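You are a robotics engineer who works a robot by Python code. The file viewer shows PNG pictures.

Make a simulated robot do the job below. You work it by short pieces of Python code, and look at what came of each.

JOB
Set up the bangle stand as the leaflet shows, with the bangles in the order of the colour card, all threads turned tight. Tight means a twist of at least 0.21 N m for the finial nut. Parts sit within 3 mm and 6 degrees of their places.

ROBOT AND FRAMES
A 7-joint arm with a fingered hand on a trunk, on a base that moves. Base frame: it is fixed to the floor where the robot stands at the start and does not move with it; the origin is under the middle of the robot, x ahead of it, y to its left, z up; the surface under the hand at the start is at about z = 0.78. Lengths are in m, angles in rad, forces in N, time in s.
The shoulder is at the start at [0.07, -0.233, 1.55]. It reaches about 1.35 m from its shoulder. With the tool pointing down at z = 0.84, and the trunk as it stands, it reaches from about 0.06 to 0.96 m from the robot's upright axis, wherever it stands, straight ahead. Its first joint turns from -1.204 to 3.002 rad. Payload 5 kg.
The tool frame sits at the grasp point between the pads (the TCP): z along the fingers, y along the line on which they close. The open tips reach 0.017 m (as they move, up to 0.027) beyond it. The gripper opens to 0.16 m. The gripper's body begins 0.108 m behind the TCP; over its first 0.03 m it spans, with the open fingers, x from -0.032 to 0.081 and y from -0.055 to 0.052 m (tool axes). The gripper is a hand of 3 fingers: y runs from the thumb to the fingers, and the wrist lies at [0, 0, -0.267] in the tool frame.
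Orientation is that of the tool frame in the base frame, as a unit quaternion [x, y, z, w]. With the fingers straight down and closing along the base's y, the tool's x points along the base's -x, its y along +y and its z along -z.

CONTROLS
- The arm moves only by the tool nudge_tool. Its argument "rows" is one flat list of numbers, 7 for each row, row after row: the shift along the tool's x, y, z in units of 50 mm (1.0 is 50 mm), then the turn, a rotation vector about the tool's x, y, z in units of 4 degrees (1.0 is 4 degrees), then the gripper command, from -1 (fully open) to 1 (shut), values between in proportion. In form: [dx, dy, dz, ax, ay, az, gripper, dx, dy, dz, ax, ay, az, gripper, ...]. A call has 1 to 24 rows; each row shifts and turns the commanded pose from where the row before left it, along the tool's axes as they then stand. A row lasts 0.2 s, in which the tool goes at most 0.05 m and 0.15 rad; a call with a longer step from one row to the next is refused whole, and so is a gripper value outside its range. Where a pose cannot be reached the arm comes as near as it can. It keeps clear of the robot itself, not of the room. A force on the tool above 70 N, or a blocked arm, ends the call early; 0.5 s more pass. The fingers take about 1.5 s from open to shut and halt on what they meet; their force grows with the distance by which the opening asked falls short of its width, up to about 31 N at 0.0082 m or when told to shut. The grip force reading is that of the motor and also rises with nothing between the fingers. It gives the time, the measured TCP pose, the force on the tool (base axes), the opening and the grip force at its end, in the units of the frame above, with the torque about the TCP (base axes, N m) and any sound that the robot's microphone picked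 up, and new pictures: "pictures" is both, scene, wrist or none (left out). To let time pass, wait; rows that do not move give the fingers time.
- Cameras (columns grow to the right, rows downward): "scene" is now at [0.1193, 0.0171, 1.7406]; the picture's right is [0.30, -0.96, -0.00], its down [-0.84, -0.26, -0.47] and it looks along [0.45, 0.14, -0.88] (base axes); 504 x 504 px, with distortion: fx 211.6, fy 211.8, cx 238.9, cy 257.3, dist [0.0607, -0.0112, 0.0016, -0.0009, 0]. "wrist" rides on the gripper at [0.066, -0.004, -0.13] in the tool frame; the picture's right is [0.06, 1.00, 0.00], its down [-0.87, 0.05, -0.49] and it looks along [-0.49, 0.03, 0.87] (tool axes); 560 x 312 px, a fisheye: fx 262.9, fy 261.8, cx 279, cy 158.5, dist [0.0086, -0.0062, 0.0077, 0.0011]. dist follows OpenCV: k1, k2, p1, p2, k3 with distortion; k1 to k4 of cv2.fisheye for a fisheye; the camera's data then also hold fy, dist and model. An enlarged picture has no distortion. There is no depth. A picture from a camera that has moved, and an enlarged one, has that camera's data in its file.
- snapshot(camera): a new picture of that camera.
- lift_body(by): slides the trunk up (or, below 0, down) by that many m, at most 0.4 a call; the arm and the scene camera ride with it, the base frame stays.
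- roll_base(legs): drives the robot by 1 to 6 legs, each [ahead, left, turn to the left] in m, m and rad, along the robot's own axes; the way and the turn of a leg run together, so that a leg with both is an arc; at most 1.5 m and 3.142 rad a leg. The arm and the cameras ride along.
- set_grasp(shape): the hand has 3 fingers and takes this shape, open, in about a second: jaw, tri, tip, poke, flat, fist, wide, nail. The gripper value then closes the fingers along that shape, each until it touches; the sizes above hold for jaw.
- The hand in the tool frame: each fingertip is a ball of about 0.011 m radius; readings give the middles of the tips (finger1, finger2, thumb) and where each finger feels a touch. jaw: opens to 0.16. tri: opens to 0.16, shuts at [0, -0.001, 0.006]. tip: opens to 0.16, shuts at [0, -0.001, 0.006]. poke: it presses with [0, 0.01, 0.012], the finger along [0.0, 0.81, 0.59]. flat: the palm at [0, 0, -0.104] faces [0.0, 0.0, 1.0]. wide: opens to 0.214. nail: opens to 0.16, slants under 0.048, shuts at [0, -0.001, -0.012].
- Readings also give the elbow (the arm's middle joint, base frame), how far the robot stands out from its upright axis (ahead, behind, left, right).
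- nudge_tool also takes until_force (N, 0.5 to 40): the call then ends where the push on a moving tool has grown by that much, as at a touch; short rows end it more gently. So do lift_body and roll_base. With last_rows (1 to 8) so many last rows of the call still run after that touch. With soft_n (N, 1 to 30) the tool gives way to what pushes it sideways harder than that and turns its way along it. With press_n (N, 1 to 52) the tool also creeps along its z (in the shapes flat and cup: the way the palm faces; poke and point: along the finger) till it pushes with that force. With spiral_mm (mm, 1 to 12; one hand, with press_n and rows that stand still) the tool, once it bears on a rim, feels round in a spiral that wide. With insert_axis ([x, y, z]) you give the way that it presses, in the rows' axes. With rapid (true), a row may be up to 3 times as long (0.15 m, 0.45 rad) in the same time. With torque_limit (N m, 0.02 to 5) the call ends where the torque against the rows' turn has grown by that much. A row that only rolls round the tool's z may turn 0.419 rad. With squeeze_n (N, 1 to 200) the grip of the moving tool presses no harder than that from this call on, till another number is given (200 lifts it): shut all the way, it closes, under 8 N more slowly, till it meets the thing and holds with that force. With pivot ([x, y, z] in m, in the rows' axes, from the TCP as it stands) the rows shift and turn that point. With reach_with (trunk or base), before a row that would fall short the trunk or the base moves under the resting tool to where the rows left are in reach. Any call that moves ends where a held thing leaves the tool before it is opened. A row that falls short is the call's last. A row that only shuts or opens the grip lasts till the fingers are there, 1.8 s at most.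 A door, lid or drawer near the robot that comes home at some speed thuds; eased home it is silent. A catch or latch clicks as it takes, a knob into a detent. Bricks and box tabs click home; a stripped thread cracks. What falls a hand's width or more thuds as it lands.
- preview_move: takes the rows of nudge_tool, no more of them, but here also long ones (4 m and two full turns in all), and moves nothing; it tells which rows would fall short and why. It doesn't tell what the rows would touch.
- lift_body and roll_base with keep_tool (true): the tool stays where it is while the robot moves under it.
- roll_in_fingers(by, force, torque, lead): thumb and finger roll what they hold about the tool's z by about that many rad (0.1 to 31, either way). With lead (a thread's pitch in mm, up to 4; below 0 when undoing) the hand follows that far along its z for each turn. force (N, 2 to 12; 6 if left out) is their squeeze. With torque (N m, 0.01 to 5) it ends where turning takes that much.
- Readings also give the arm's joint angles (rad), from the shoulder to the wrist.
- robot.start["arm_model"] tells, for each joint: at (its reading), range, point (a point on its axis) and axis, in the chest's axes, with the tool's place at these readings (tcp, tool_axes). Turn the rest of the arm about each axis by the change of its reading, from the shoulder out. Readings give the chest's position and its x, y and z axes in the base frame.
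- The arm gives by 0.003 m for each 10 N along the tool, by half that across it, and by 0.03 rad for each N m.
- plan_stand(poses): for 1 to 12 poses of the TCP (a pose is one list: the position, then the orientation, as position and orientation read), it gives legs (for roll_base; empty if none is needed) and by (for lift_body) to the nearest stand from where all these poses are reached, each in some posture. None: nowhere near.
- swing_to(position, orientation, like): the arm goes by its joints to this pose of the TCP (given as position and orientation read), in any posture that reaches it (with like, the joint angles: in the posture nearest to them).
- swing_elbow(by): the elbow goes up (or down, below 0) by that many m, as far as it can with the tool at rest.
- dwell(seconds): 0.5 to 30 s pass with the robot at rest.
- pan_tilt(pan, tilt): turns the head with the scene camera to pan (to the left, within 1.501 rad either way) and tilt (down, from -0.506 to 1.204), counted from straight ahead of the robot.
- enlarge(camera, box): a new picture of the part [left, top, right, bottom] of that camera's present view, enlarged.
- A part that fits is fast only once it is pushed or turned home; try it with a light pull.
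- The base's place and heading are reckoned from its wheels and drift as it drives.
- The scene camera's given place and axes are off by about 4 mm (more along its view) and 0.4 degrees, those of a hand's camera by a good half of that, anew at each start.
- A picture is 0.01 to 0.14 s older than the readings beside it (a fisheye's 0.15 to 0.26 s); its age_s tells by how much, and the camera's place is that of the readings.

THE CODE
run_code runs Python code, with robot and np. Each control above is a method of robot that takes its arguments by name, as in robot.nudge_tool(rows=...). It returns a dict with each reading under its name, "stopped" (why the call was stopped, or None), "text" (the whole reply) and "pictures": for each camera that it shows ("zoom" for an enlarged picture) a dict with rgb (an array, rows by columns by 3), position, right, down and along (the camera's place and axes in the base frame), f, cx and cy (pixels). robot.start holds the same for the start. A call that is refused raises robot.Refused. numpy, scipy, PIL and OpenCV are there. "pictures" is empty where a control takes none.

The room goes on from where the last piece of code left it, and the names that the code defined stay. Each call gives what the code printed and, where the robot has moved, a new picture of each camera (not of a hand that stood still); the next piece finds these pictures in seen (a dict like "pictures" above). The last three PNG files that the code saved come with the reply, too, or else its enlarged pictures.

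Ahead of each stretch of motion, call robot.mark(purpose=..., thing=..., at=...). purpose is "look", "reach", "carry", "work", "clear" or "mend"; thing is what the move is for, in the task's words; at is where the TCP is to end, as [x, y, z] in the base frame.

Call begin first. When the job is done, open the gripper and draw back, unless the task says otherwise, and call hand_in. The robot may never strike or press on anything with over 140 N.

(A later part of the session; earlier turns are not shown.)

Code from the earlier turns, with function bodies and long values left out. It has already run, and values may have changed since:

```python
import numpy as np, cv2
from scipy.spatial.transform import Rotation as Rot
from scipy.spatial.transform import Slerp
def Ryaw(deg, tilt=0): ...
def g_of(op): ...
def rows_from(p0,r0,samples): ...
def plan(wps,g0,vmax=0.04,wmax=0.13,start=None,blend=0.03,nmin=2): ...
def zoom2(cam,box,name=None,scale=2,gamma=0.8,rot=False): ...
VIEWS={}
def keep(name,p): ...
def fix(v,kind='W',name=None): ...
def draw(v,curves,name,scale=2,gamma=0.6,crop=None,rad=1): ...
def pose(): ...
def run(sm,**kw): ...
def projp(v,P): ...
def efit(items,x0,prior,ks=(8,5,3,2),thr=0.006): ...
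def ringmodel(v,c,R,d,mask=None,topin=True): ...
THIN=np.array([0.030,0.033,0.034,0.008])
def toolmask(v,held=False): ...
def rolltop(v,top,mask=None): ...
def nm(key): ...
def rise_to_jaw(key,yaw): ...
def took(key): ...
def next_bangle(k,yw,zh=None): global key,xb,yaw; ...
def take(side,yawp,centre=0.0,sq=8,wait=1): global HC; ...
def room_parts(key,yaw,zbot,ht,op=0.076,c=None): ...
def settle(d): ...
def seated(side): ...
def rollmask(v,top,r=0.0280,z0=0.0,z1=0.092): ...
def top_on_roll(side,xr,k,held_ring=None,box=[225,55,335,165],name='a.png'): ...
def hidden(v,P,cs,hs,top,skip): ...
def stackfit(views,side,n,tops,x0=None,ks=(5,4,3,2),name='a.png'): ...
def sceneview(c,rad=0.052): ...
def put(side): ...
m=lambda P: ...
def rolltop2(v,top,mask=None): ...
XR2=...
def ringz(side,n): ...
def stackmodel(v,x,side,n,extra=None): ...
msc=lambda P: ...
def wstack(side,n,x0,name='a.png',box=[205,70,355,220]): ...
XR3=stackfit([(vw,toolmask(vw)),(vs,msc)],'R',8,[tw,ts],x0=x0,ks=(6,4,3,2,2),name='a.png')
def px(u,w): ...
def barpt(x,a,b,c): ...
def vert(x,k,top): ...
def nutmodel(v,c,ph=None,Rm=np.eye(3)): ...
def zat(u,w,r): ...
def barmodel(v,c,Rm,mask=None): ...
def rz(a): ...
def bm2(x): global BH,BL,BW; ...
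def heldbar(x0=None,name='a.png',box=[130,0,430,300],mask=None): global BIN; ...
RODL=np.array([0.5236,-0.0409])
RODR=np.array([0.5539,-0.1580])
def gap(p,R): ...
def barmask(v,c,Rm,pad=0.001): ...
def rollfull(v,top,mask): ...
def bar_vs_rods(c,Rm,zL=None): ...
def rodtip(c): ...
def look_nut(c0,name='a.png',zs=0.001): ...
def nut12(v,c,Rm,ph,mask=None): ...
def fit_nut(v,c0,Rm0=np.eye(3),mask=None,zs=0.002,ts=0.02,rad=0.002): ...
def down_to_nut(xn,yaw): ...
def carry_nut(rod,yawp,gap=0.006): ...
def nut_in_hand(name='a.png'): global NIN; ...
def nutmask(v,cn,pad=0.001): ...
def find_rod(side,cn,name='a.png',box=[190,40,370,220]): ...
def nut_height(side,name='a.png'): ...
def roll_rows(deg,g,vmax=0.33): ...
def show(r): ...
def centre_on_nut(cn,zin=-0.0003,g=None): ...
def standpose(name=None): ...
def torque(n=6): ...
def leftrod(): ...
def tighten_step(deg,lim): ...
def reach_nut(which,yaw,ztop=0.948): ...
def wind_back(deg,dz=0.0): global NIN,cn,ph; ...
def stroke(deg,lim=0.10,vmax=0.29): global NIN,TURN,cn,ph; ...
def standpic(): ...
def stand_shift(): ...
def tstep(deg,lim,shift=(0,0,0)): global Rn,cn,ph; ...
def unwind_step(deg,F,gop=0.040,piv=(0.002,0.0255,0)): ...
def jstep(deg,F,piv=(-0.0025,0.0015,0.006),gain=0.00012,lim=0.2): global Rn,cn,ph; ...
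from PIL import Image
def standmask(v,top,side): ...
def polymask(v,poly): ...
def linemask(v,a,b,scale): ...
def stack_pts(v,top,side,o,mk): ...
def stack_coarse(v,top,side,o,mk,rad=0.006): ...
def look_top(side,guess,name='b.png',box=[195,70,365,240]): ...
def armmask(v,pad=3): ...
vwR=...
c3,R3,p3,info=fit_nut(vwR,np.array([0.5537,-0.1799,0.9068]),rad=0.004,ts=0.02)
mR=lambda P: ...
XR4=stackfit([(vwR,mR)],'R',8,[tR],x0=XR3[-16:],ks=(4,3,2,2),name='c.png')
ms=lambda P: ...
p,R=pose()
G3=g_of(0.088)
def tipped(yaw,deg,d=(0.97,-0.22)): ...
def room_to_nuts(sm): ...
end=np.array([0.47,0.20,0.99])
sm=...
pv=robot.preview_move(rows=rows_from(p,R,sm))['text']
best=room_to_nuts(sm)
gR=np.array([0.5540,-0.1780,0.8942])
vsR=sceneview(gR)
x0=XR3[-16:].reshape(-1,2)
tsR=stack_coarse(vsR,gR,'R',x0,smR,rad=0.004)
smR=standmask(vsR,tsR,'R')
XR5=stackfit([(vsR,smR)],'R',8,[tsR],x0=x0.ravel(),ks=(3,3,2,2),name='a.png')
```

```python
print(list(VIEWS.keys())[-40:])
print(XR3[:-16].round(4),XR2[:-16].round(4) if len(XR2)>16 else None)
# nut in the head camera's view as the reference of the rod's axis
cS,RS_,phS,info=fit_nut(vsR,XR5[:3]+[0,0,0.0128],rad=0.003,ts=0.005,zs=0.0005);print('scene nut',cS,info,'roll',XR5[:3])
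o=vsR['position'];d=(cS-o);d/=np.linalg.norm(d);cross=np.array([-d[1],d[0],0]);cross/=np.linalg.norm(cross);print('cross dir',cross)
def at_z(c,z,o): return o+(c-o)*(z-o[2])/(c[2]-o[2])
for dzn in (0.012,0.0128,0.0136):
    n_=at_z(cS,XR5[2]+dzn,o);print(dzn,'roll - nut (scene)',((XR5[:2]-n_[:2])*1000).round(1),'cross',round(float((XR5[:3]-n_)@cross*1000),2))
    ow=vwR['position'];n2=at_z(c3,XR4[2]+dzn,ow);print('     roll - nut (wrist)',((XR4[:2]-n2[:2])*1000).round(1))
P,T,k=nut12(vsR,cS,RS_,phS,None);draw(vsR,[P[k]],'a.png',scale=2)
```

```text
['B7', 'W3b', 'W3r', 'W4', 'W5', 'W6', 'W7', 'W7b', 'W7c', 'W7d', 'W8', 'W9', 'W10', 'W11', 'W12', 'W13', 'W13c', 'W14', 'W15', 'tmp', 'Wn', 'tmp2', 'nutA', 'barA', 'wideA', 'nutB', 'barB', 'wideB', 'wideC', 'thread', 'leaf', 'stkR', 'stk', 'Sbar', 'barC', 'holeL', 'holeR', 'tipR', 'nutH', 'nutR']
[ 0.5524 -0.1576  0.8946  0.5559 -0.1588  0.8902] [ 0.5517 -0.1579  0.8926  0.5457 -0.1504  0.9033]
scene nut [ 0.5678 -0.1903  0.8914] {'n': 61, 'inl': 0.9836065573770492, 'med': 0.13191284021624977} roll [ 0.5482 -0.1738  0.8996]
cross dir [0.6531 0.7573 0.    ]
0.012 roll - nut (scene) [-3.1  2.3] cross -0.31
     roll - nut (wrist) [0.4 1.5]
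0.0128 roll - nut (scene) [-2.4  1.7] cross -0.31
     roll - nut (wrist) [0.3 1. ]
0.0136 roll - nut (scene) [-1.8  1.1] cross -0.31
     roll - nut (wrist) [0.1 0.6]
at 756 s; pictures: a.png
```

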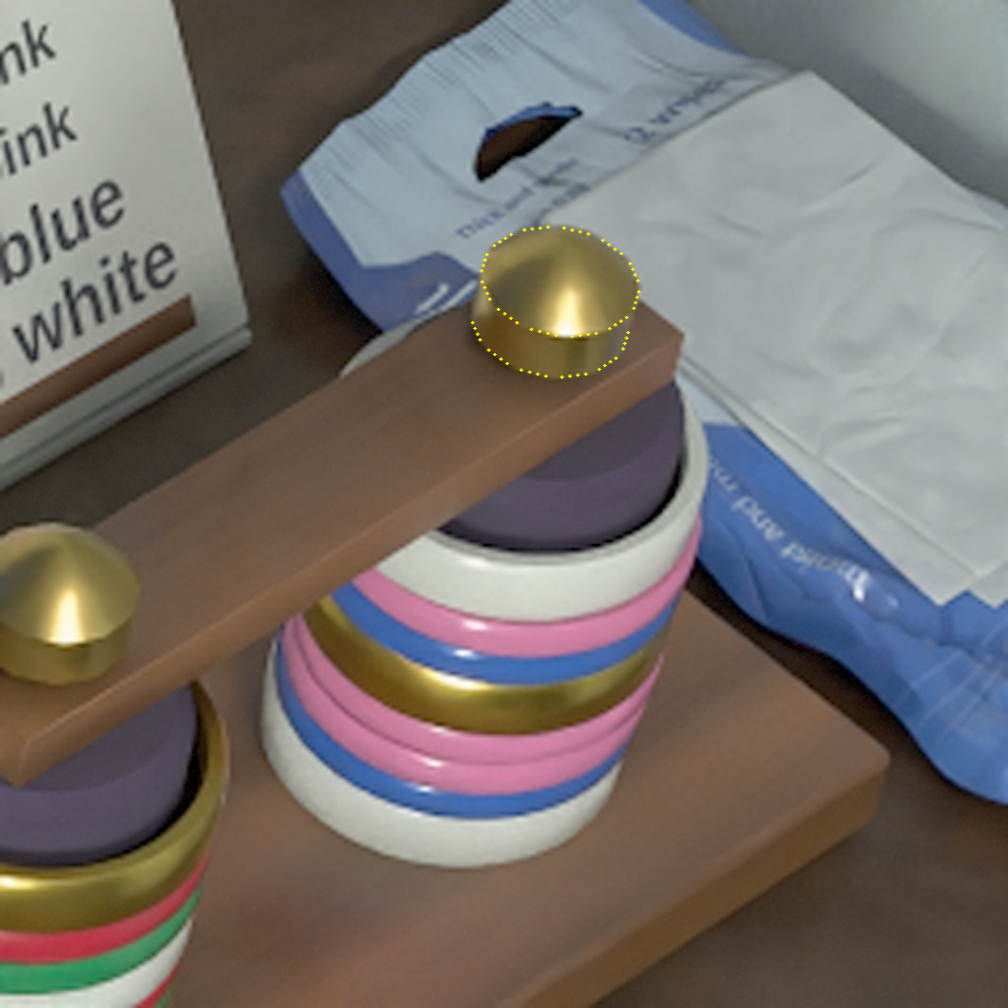

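```python
p,R=pose();G3=-1.0;GS=g_of(0.088);RS=Ryaw(-106);TR=np.array([0.5538,-0.1778,0.8935])
xy=(TR-RS.apply([-0.0003,0.0007,0]))[:2]
sm=plan([(np.array([0.530,-0.07,0.985]),tipped(-116,11),g_of(0.10)),(np.r_[xy,0.962],RS,GS),(np.r_[xy,0.935],RS,GS)],G3,vmax=0.042,wmax=0.13,blend=0.03)
tail=[(np.r_[xy,z],RS,GS) for z in (0.90,0.853)]
pv=robot.preview_move(rows=rows_from(p,R,sm+tail))['text'];best=room_to_nuts(sm);print(len(sm),pv,round(best,4))
if 'every row' in pv and best>0.012:
    robot.mark(purpose='mend',thing='upper bangles on the right roll',at=[float(xy[0]),float(xy[1]),0.853])
    r=run(sm);print(r['fingertips'])
    vw,mw,cN,tw=look_top('R',TR,box=[205,45,355,195])
```

```text
12 every row is in reach
fingertips at the last pose, as now bent (base frame): [[0.643, -0.184, 0.844], [0.635, -0.213, 0.844], [0.464, -0.149, 0.845]] 0.0294
t 758.9 stop None pos [ 0.5516 -0.1734  0.9322] rd [ 0.2 -2.3  1.1] err [-1.6  4.  -2.8] rot [ 0.33 -0.12  0.22] F [0.4, 0.0, -0.5] T [0.01, 0.0, 0.01] op 0.0818 gf 0.0 touch None []
[[0.0145, 0.051, 0.0061], [-0.0148, 0.0508, 0.0056], [0.0001, -0.0534, 0.0048]]
nut in tool [-5.4  3.5 26.5] {'n': 60, 'inl': 1.0, 'med': 0.07241167041010327} roll top in tool [-4.7  3.3 39.3] world [ 0.5535 -0.1793  0.9057] [ 0.5535 -0.1785  0.8929]
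at 759 s; pictures: scene, wrist, b.png
```

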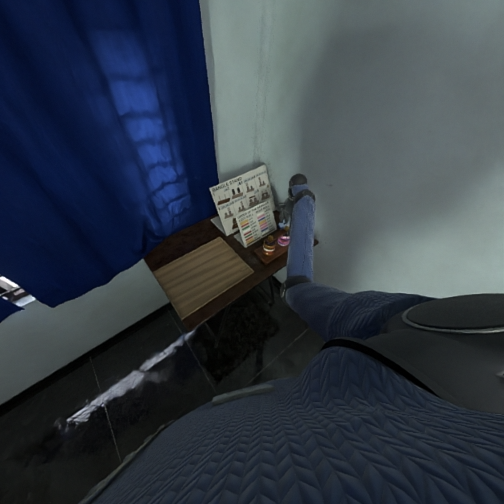

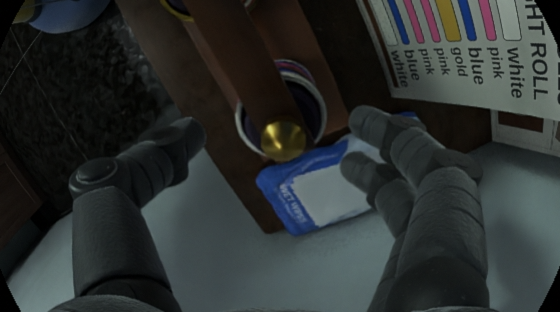

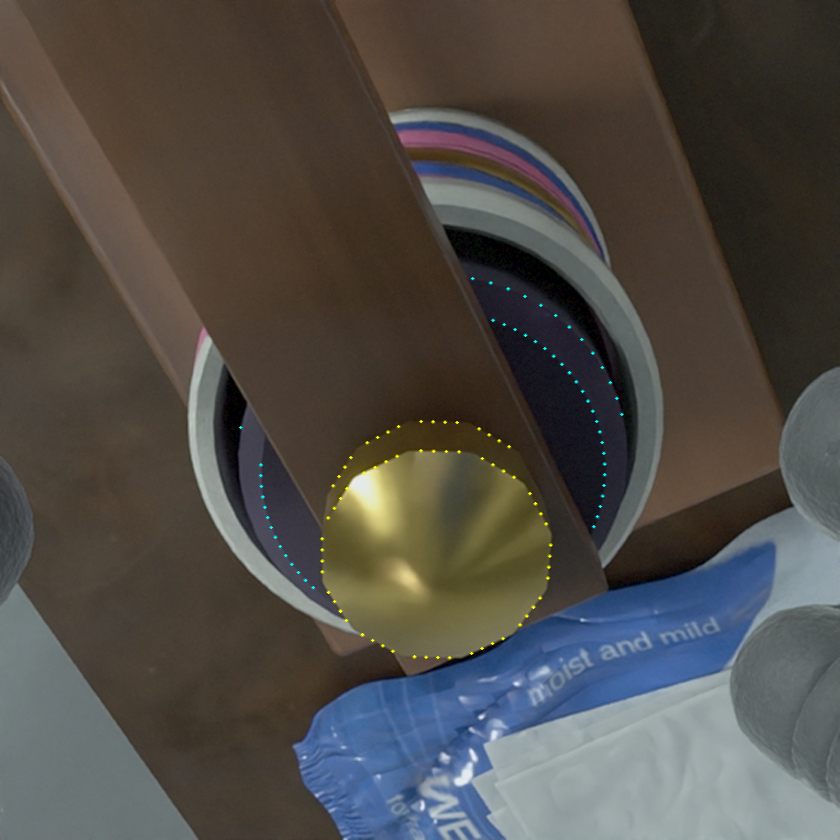

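```python
ex,ey=-0.0049,0.0027;GS=g_of(0.088)
dz=[0.002,0.004,0.007,0.010,0.011,0.011,0.009,0.005];fr=[0.35,0.4,0.25,0,0,0,0,0]
rows=[x for d,f in zip(dz,fr) for x in (ex*f/0.05,ey*f/0.05,d/0.05,0,0,0,GS)]
r=show(robot.nudge_tool(rows=rows,until_force=2.5));print(r['fingertips'])
vw,mw,cN,tw=look_top('R',cN-[0,0,0.0128],box=[190,55,370,235])
```

```text
t 761.9 stop None pos [ 0.5515 -0.1817  0.8732] yaw -105.7 tilt [0.1 0.2] F [0.4, 0.0, 0.2] T [-0.04, -0.02, 0.01] op 0.0876 gf 0.0 touch None q [0.513, 0.225, 0.518, 1.194, -0.391, -1.752, 0.091] ["joints allow a turn about the tool's z of: [4.363, -4.014]"]
[[0.0145, 0.054, 0.0058], [-0.0161, 0.0535, 0.0063], [0.0, -0.0557, 0.0049]]
nut in tool [  0.8  -0.1 -34.3] {'n': 56, 'inl': 1.0, 'med': 0.08718754424403334} roll top in tool [  1.5  -0.3 -20.5] world [ 0.5516 -0.181   0.9075] [ 0.5516 -0.1802  0.8937]
at 762 s; pictures: scene, wrist, b.png
```

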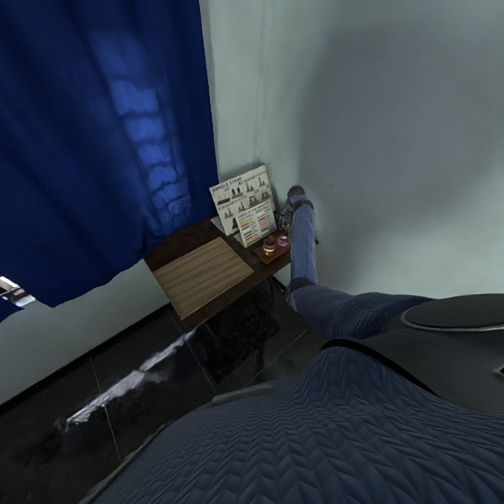

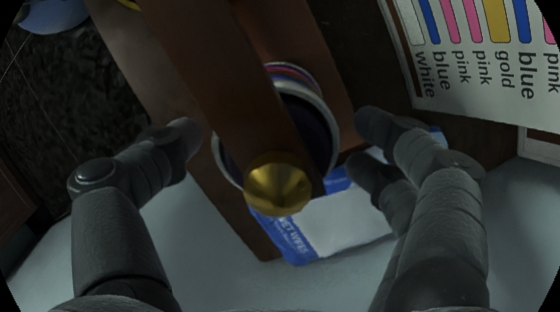

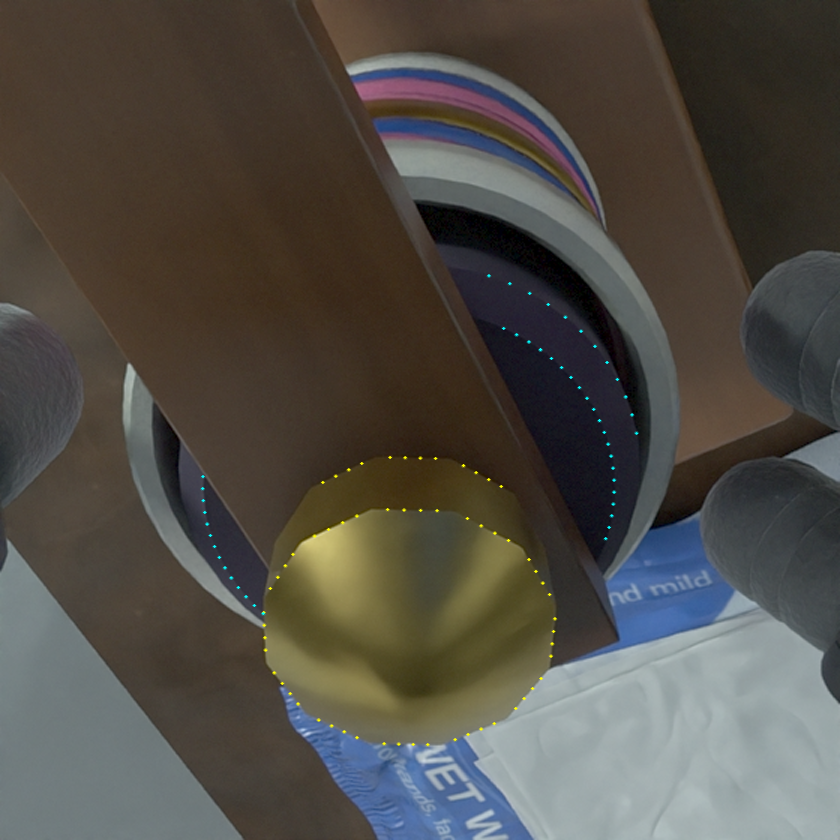

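```python
ex,ey=0.0013,-0.0010
dz=[0.003,0.006,0.006,0.004,0.002];fr=[0.5,0.5,0,0,0];gs=[0.088,0.088,0.086,0.083,0.082]
rows=[x for d,f,o in zip(dz,fr,gs) for x in (ex*f/0.05,ey*f/0.05,d/0.05,0,0,0,g_of(o))]
r=show(robot.nudge_tool(rows=rows,until_force=2.5));print(r['fingertips'])
vw,mw,cN,tw=look_top('R',cN-[0,0,0.0135],box=[180,60,380,280])
p,R=pose();e=R.inv().apply(tw-p)-[0,0.0008,-0.0416];print(e)
if not r['stopped'] and np.abs(e[:2]).max()<0.0012 and abs(e[2])<0.003:
    r=show(robot.nudge_tool(rows=[0,0,0,0,0,0,1.0]*2,squeeze_n=4));print(r['fingertips'])
    vw,mw,cN,tw=look_top('R',cN-[0,0,0.0135],box=[180,55,380,280],name=None)
    zoom2('wrist',[205,55,355,205],'b.png',gamma=0.7)
    zoom2('scene',[268,220,298,250],'a.png')
```

```text
t 763.5 stop None pos [ 0.5526 -0.1785  0.8517] yaw -105.9 tilt [0.2 0.2] F [-0.2, -0.6, -0.5] T [-0.01, -0.03, -0.01] op 0.0817 gf 0.1 touch None q [0.504, 0.232, 0.503, 1.159, -0.386, -1.712, 0.096] ["joints allow a turn about the tool's z of: [4.538, -4.014]"]
[[0.0157, 0.0507, 0.0064], [-0.0153, 0.0508, 0.0054], [0.0001, -0.0523, 0.0046]]
nut in tool [ -0.5   0.7 -56.2] {'n': 49, 'inl': 0.9591836734693877, 'med': 0.0748713138259675} roll top in tool [  1.    0.2 -43.4] world [ 0.5529 -0.1794  0.9079] [ 0.5529 -0.1778  0.8951]
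[ 0.001  -0.0006 -0.0018]
t 764.9 stop None pos [ 0.5527 -0.1784  0.8515] yaw -105.9 tilt [0.2 0.2] F [-0.4, 0.1, -0.8] T [-0.03, -0.02, 0.04] op 0.0605 gf 4.2 touch [[0.0136, 0.0338, 0.0065], [-0.0128, 0.0316, 0.0058], [0.0007, -0.0333, 0.0054]] q [0.503, 0.23, 0.504, 1.162, -0.386, -1.712, 0.096] ["joints allow a turn about the tool's z of: [4.538, -4.014]"]
[[0.0149, 0.0409, 0.0073], [-0.015, 0.0411, 0.0064], [-0.0003, -0.0438, 0.0051]]
nut in tool [ -1.    1.3 -56.1] {'n': 48, 'inl': 0.9583333333333334, 'med': 0.11942248149374232} roll top in tool [  0.5   0.8 -43.2] world [ 0.5534 -0.1799  0.9075] [ 0.5534 -0.1783  0.8947]
at 765 s; pictures: scene, wrist, b.png, a.png
```

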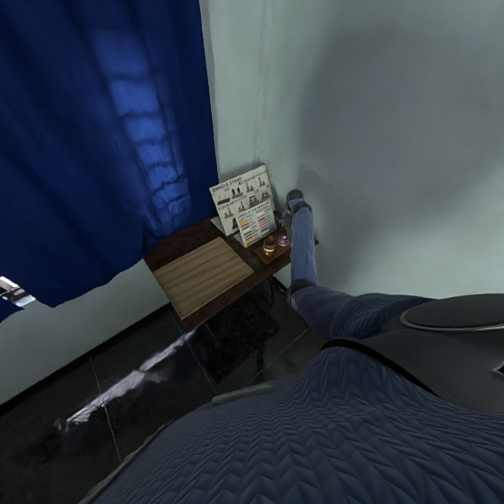

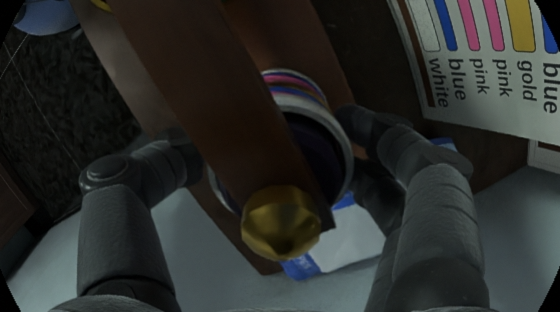

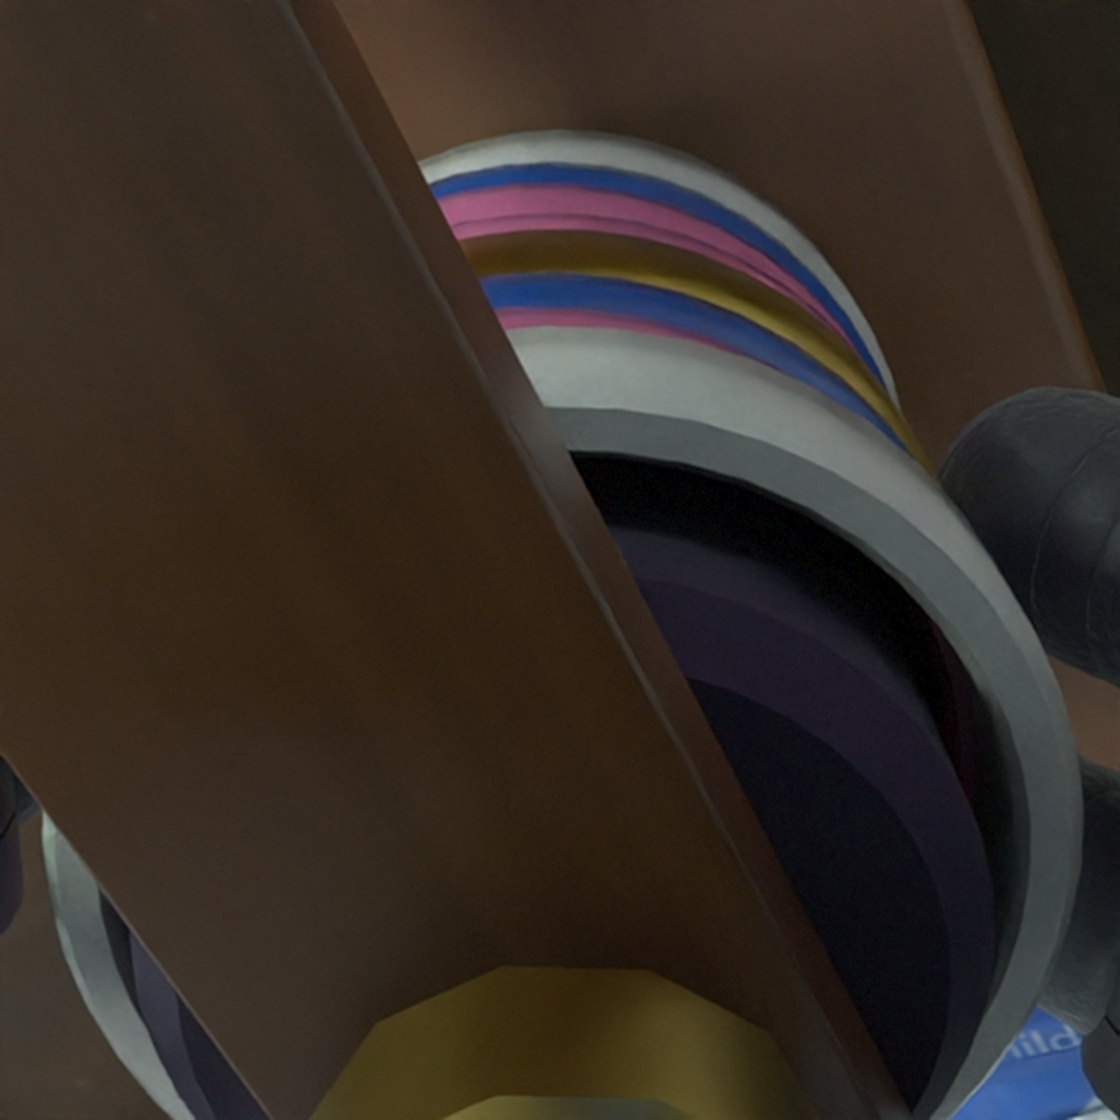

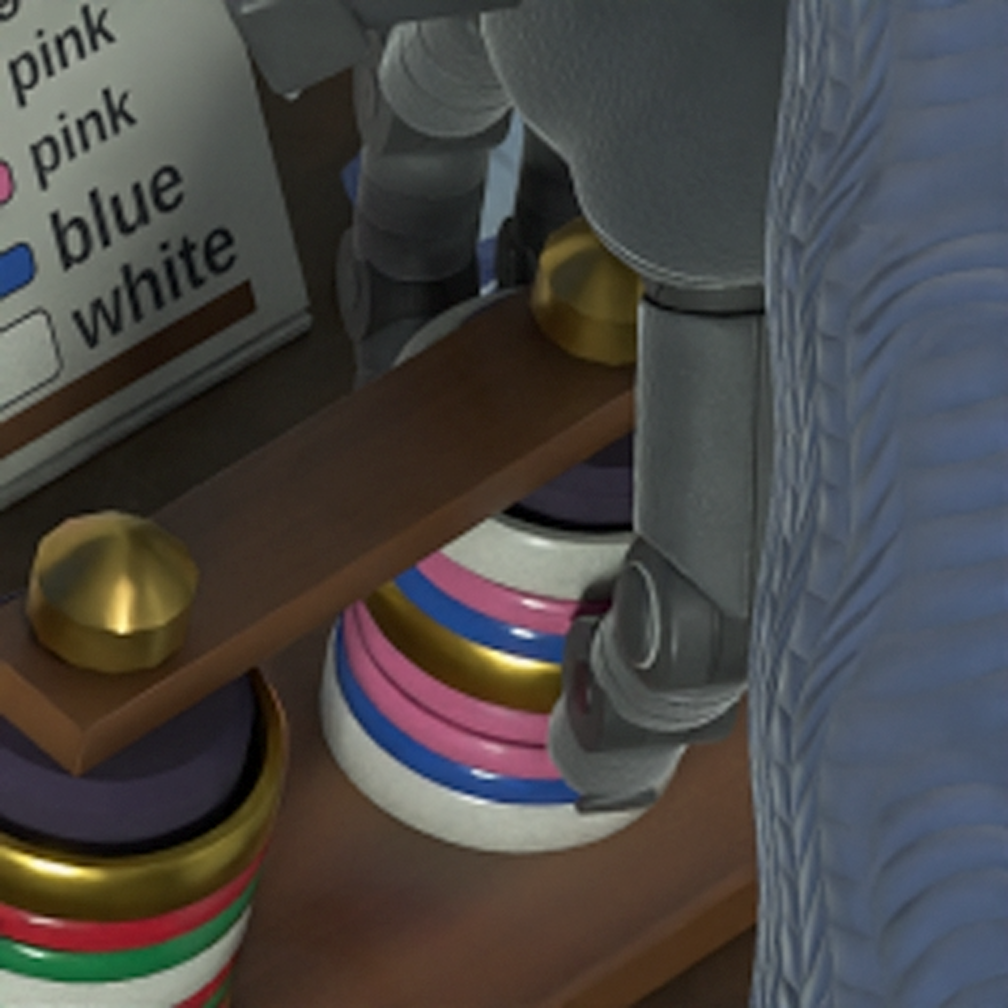

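```python
vs2=sceneview(gR);sm2=standmask(vs2,XR5[:3],'R')
def leftof(v,x,scale=1008):
    def m(P): return projp(v,P)[:,0]*scale/v['rgb'].shape[0]<x
    return m
lo=leftof(vs2,485);ms=lambda P:sm2(P)&lo(P)
x0=XR5[3:].reshape(-1,2).copy();x0[4:]+=[0.0014,-0.0005]
vw=fix(keep('stk',zoom2('wrist',[195,55,365,225])),'W');tmw=toolmask(vw);smw=standmask(vw,tw,'R');mw=lambda P:tmw(P)&smw(P)
XR7=stackfit([(vs2,ms),(vw,mw)],'R',8,[XR5[:3],tw],x0=x0.ravel(),ks=(3,3,2,2))
```

```text
R {'n': 264, 'inl': 0.9204545454545454, 'med': 0.18201436867101667} tops [[ 0.547  -0.1728  0.9026]
 [ 0.5535 -0.1791  0.8934]]
   white [0.8 2.4] 2.5
   blue [-0.2  2. ] 2.1
   pink [-1.3  2. ] 2.4
   pink [-1.5  1.9] 2.4
   gold [0.3 1.5] 1.5
   blue [-0.7  1.6] 1.7
   pink [-1.6  1.5] 2.1
   white [0.3 1.9] 1.9
at 765 s; pictures: a.png, b.png
```

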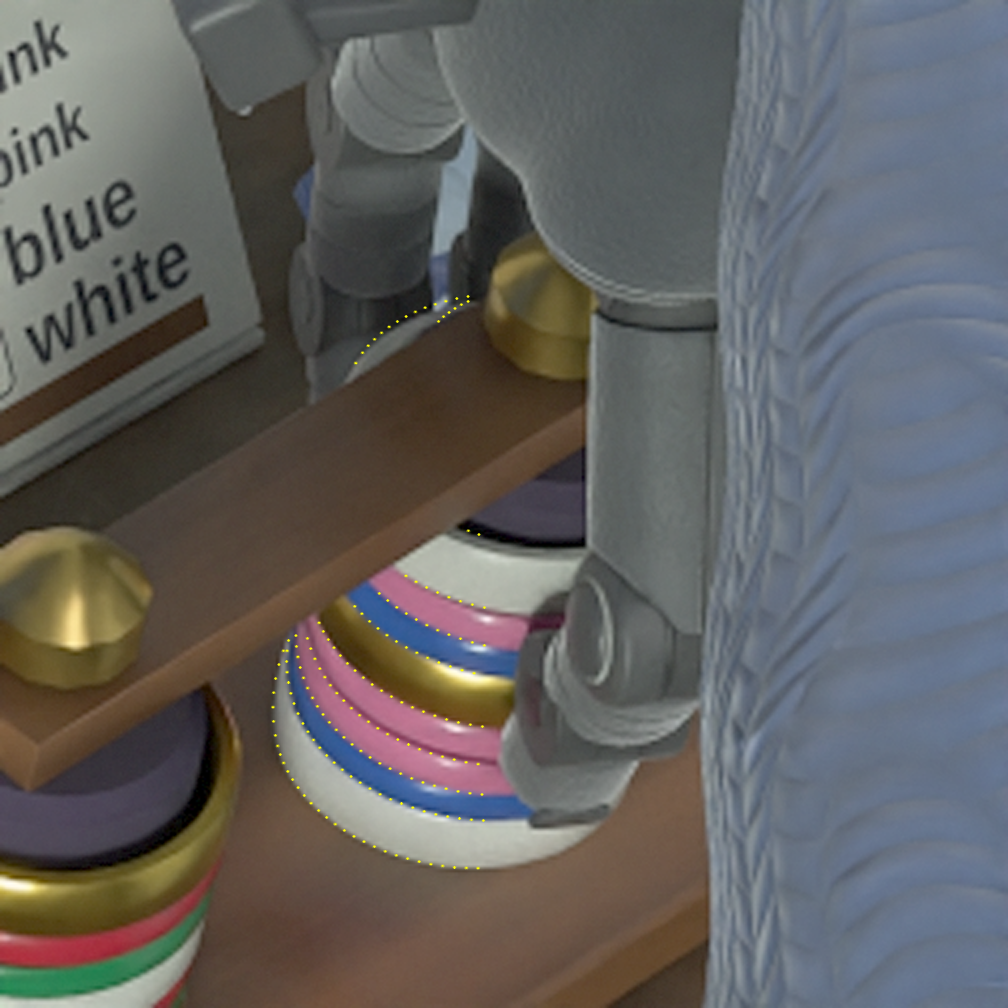

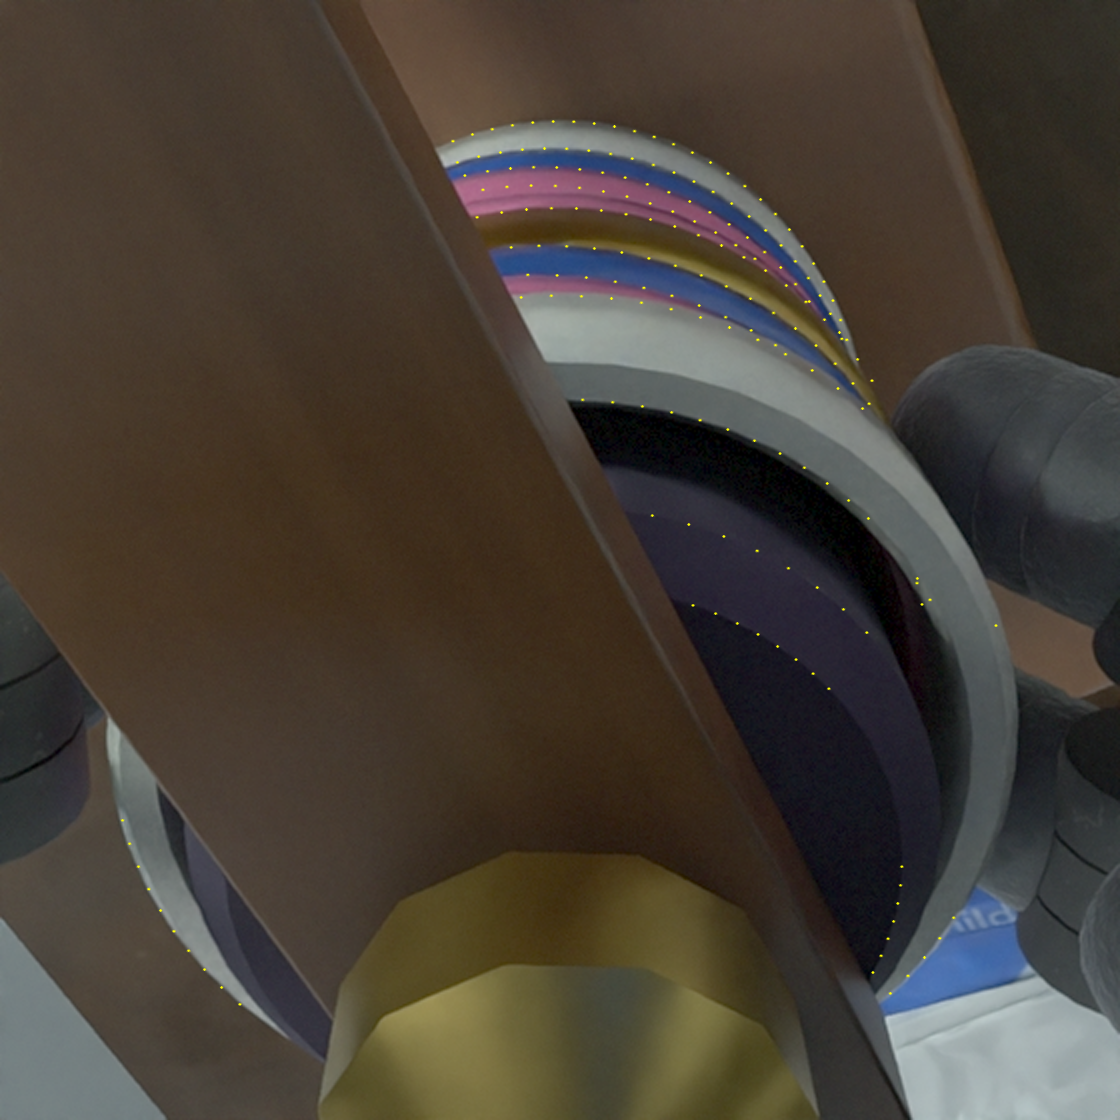

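```python
G2=g_of(0.080)
r=show(robot.nudge_tool(rows=[0,0,0,0,0,0,G2]));
rows=[x for d,f in zip((0.002,0.005,0.005,0.002),(0.5,0.5,0,0)) for x in (-0.0011*f/0.05,0,d/0.05,0,0,0,G2)]
r=show(robot.nudge_tool(rows=rows,until_force=2.5));print(r['fingertips'])
vw,mw,cN,tw=look_top('R',cN-[0,0,0.0140],box=[170,60,390,312])
tw2,inf=efit([(vw,lambda x:rolltop(vw,x,mw))],tw,[.002,.002,.002],ks=(3,2,2),thr=0.003)
p,R=pose();print('roll efit in tool',(R.inv().apply(tw2-p)*1000).round(1),inf)
```

```text
t 766.1 stop None pos [ 0.5526 -0.1784  0.8515] yaw -105.9 tilt [0.2 0.2] F [-0.1, 0.2, 0.1] T [0.0, -0.01, 0.02] op 0.0798 gf 0.1 touch None q [0.504, 0.23, 0.504, 1.162, -0.386, -1.712, 0.096] ["joints allow a turn about the tool's z of: [4.538, -4.014]"]
t 767.3 stop None pos [ 0.551  -0.1793  0.8362] yaw -105.7 tilt [0.1 0.2] F [0.4, 0.2, -0.2] T [-0.02, 0.0, 0.02] op 0.0798 gf 0.1 touch None q [0.497, 0.236, 0.496, 1.138, -0.38, -1.686, 0.098] ["joints allow a turn about the tool's z of: [4.538, -4.189]"]
[[0.0158, 0.0499, 0.007], [-0.015, 0.051, 0.0079], [-0.0004, -0.0523, 0.005]]
nut in tool [ -0.    2.9 -70. ] {'n': 45, 'inl': 1.0, 'med': 0.1221297777369827} roll top in tool [  1.1   2.5 -56.2] world [ 0.5536 -0.1803  0.9061] [ 0.5536 -0.1791  0.8923]
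roll efit in tool [  0.6   2.7 -55.4] {'n': 26, 'inl': 1.0, 'med': 0.14582486474462414}
at 767 s; pictures: scene, wrist, b.png
```

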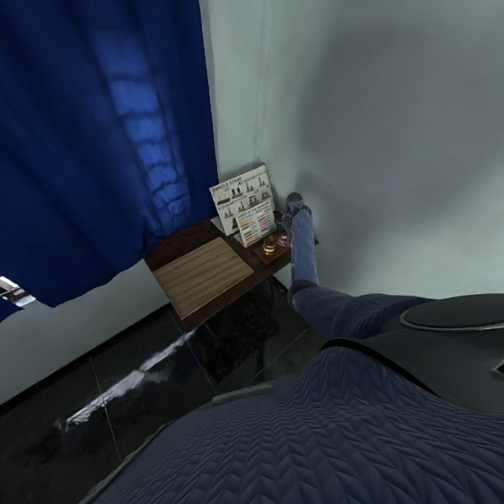

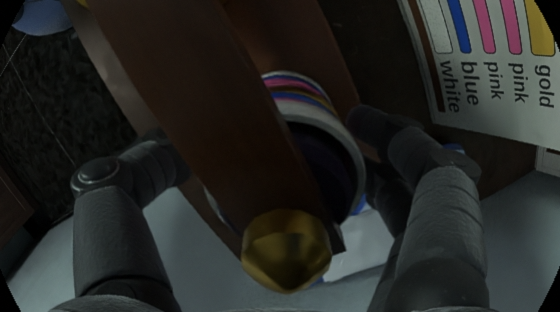

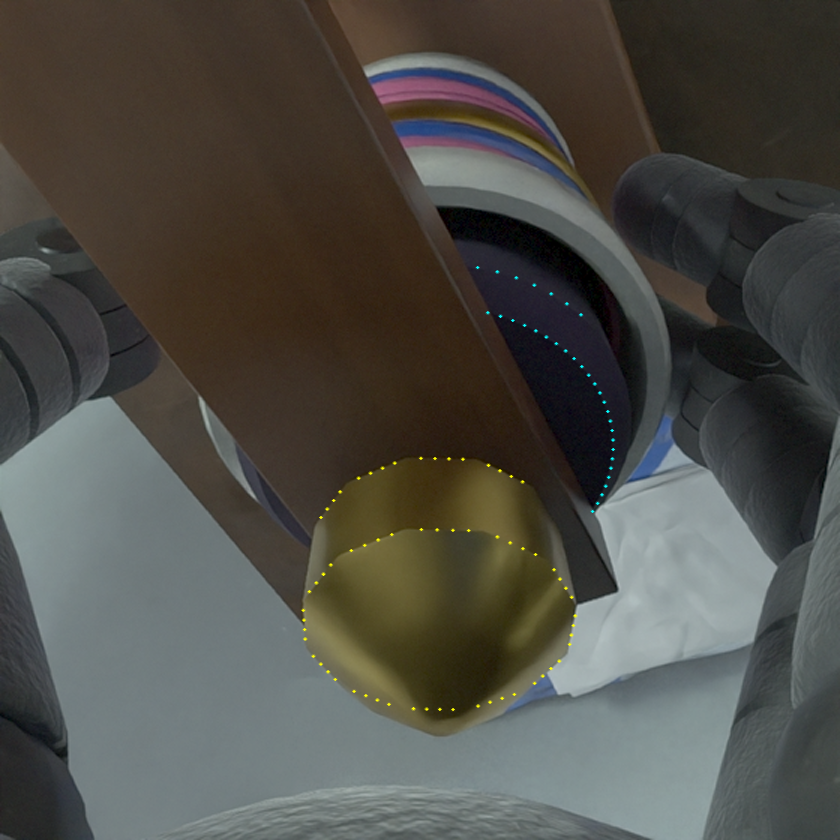

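```python
r=show(robot.nudge_tool(rows=[0,0.0009/0.05,0,0,0,0,G2,0,0.0007/0.05,0,0,0,0,G2]+[0,0,0,0,0,0,1.0]*2,squeeze_n=4));print(r['fingertips'])
vw,mw,cN,tw=look_top('R',cN-[0,0,0.0140],box=[170,50,390,312],name=None)
vs2=sceneview(gR);sm2=standmask(vs2,XR7[:3],'R');lo=leftof(vs2,470);ms=lambda P:sm2(P)&lo(P)
x0=XR7[6:].reshape(-1,2).copy();x0[2:]+=[0.0008,-0.0014]
vw=fix(keep('stk',zoom2('wrist',[190,55,370,235])),'W');tmw=toolmask(vw);smw=standmask(vw,tw,'R');mw=lambda P:tmw(P)&smw(P)
XR8=stackfit([(vs2,ms),(vw,mw)],'R',8,[XR7[:3],tw],x0=x0.ravel(),ks=(4,3,2,2))
p,R=pose();print('roll in tool',(R.inv().apply(XR8[3:6]-p)*1000).round(1))
```

```text
t 769.3 stop None pos [ 0.5532 -0.1792  0.837 ] yaw -105.8 tilt [0.1 0.3] F [-0.5, -0.2, 0.0] T [-0.02, 0.02, -0.02] op 0.0607 gf 4.4 touch [[0.0125, 0.0332, 0.0058], [-0.0141, 0.0326, 0.005], [0.0014, -0.032, 0.0052]] q [0.501, 0.237, 0.494, 1.133, -0.38, -1.682, 0.098] ["joints allow a turn about the tool's z of: [5.061, -4.189]"]
[[0.0148, 0.0412, 0.0066], [-0.0143, 0.041, 0.0065], [-0.0003, -0.0416, 0.0054]]
nut in tool [  0.1   0.4 -71.4] {'n': 42, 'inl': 1.0, 'med': 0.15065760062549838} roll top in tool [  1.2   0.1 -57.6] world [ 0.5535 -0.1796  0.9084] [ 0.5535 -0.1784  0.8946]
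R {'n': 226, 'inl': 0.9424778761061947, 'med': 0.2033711330511901} tops [[ 0.5577 -0.1817  0.8879]
 [ 0.5536 -0.1791  0.8935]]
   white [0.5 2.7] 2.7
   blue [-0.5  2.3] 2.4
   pink [0.9 1.4] 1.7
   pink [0.4 1. ] 1.1
   gold [1.  1.5] 1.8
   blue [0.7 1.2] 1.4
   pink [-0.7  0.7] 1.0
   white [1.5 0.8] 1.7
roll in tool [  0.6   0.4 -56.5]
at 769 s; pictures: scene, wrist, a.png, b.png
```

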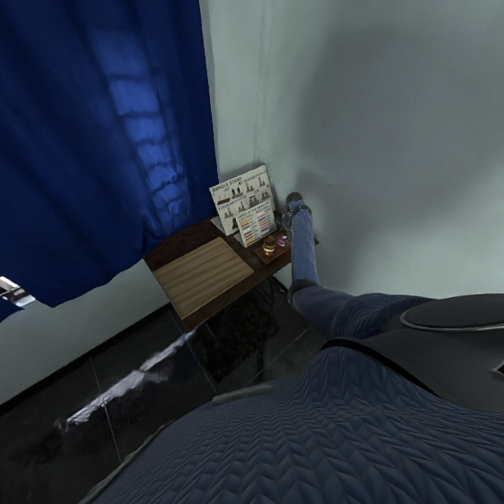

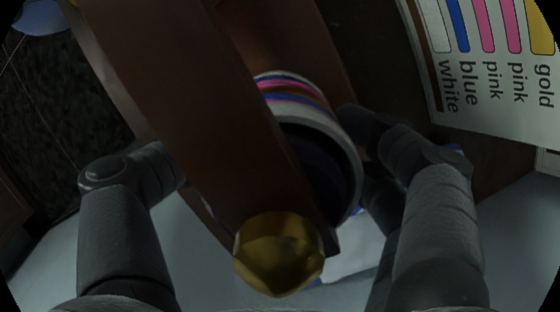

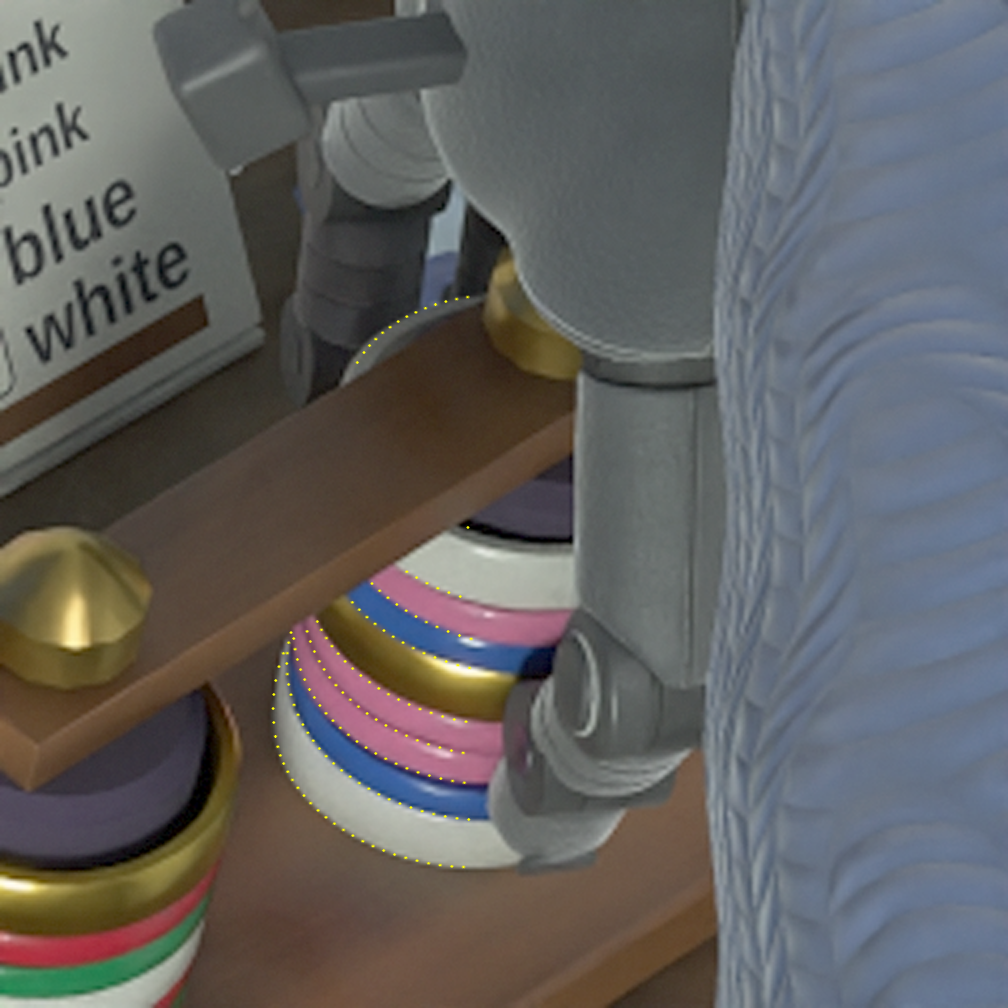

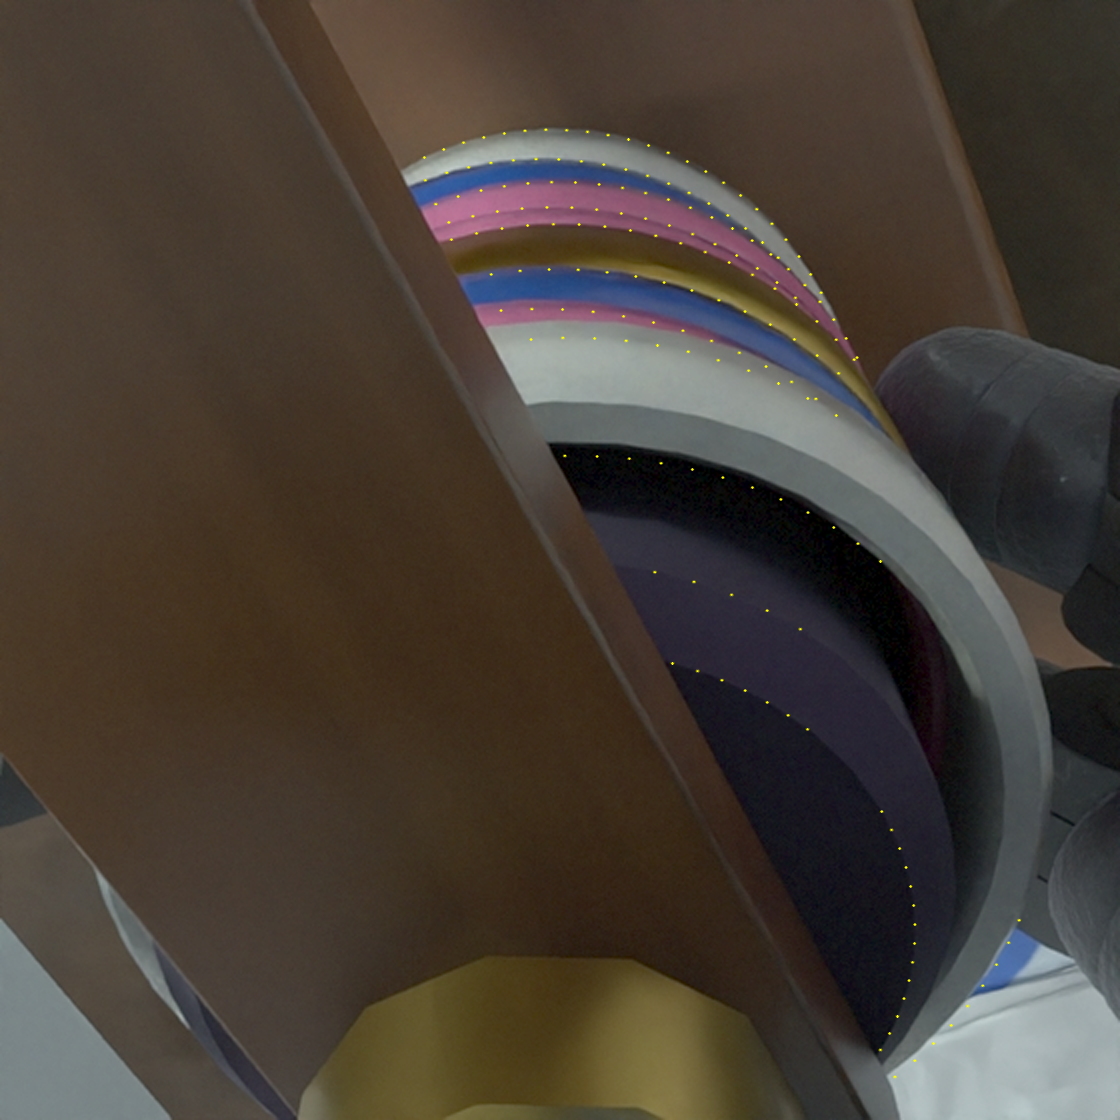

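```python
x0=XR8[6:].reshape(-1,2).copy();x0[7]=[0.0018,0.0019];x0[6]=[-0.0003,0.0014]
XR9=stackfit([(vs2,ms),(vw,mw)],'R',8,[XR8[:3],XR8[3:6]],x0=x0.ravel(),ks=(3,2,2))
# the top white alone, with a fuller mask
smw2=standmask(vw,XR9[3:6],'R')
def fn(x): return ringmodel(vw,np.r_[x[:2],XR9[5]-0.0921+0.068+x[2]],np.eye(3),np.r_[THIN[:3],0.014],smw2)
x,info=efit([(vw,fn)],np.r_[XR9[3:5]+XR9[-2:],0],[.002,.002,.001],ks=(3,2,2));print('top white - roll',((x[:2]-XR9[3:5])*1000).round(1),x[2],info)
P,T,k=fn(x);draw(vw,[P[k]],'c.png',scale=2)
```

```text
R {'n': 263, 'inl': 0.908745247148289, 'med': 0.19859634219885633} tops [[ 0.5545 -0.1789  0.8923]
 [ 0.5535 -0.1787  0.8941]]
   white [0.5 2.4] 2.5
   blue [-0.5  2.1] 2.1
   pink [0.9 1.4] 1.6
   pink [0.1 1. ] 1.0
   gold [1.2 1.2] 1.7
   blue [0.4 1.1] 1.2
   pink [-0.2  1.1] 1.1
   white [1.5 1.7] 2.3
top white - roll [1.5 2. ] 0.0008793738408166494 {'n': 55, 'inl': 0.7818181818181819, 'med': 0.4924035923087846}
at 769 s; pictures: a.png, b.png, c.png
```

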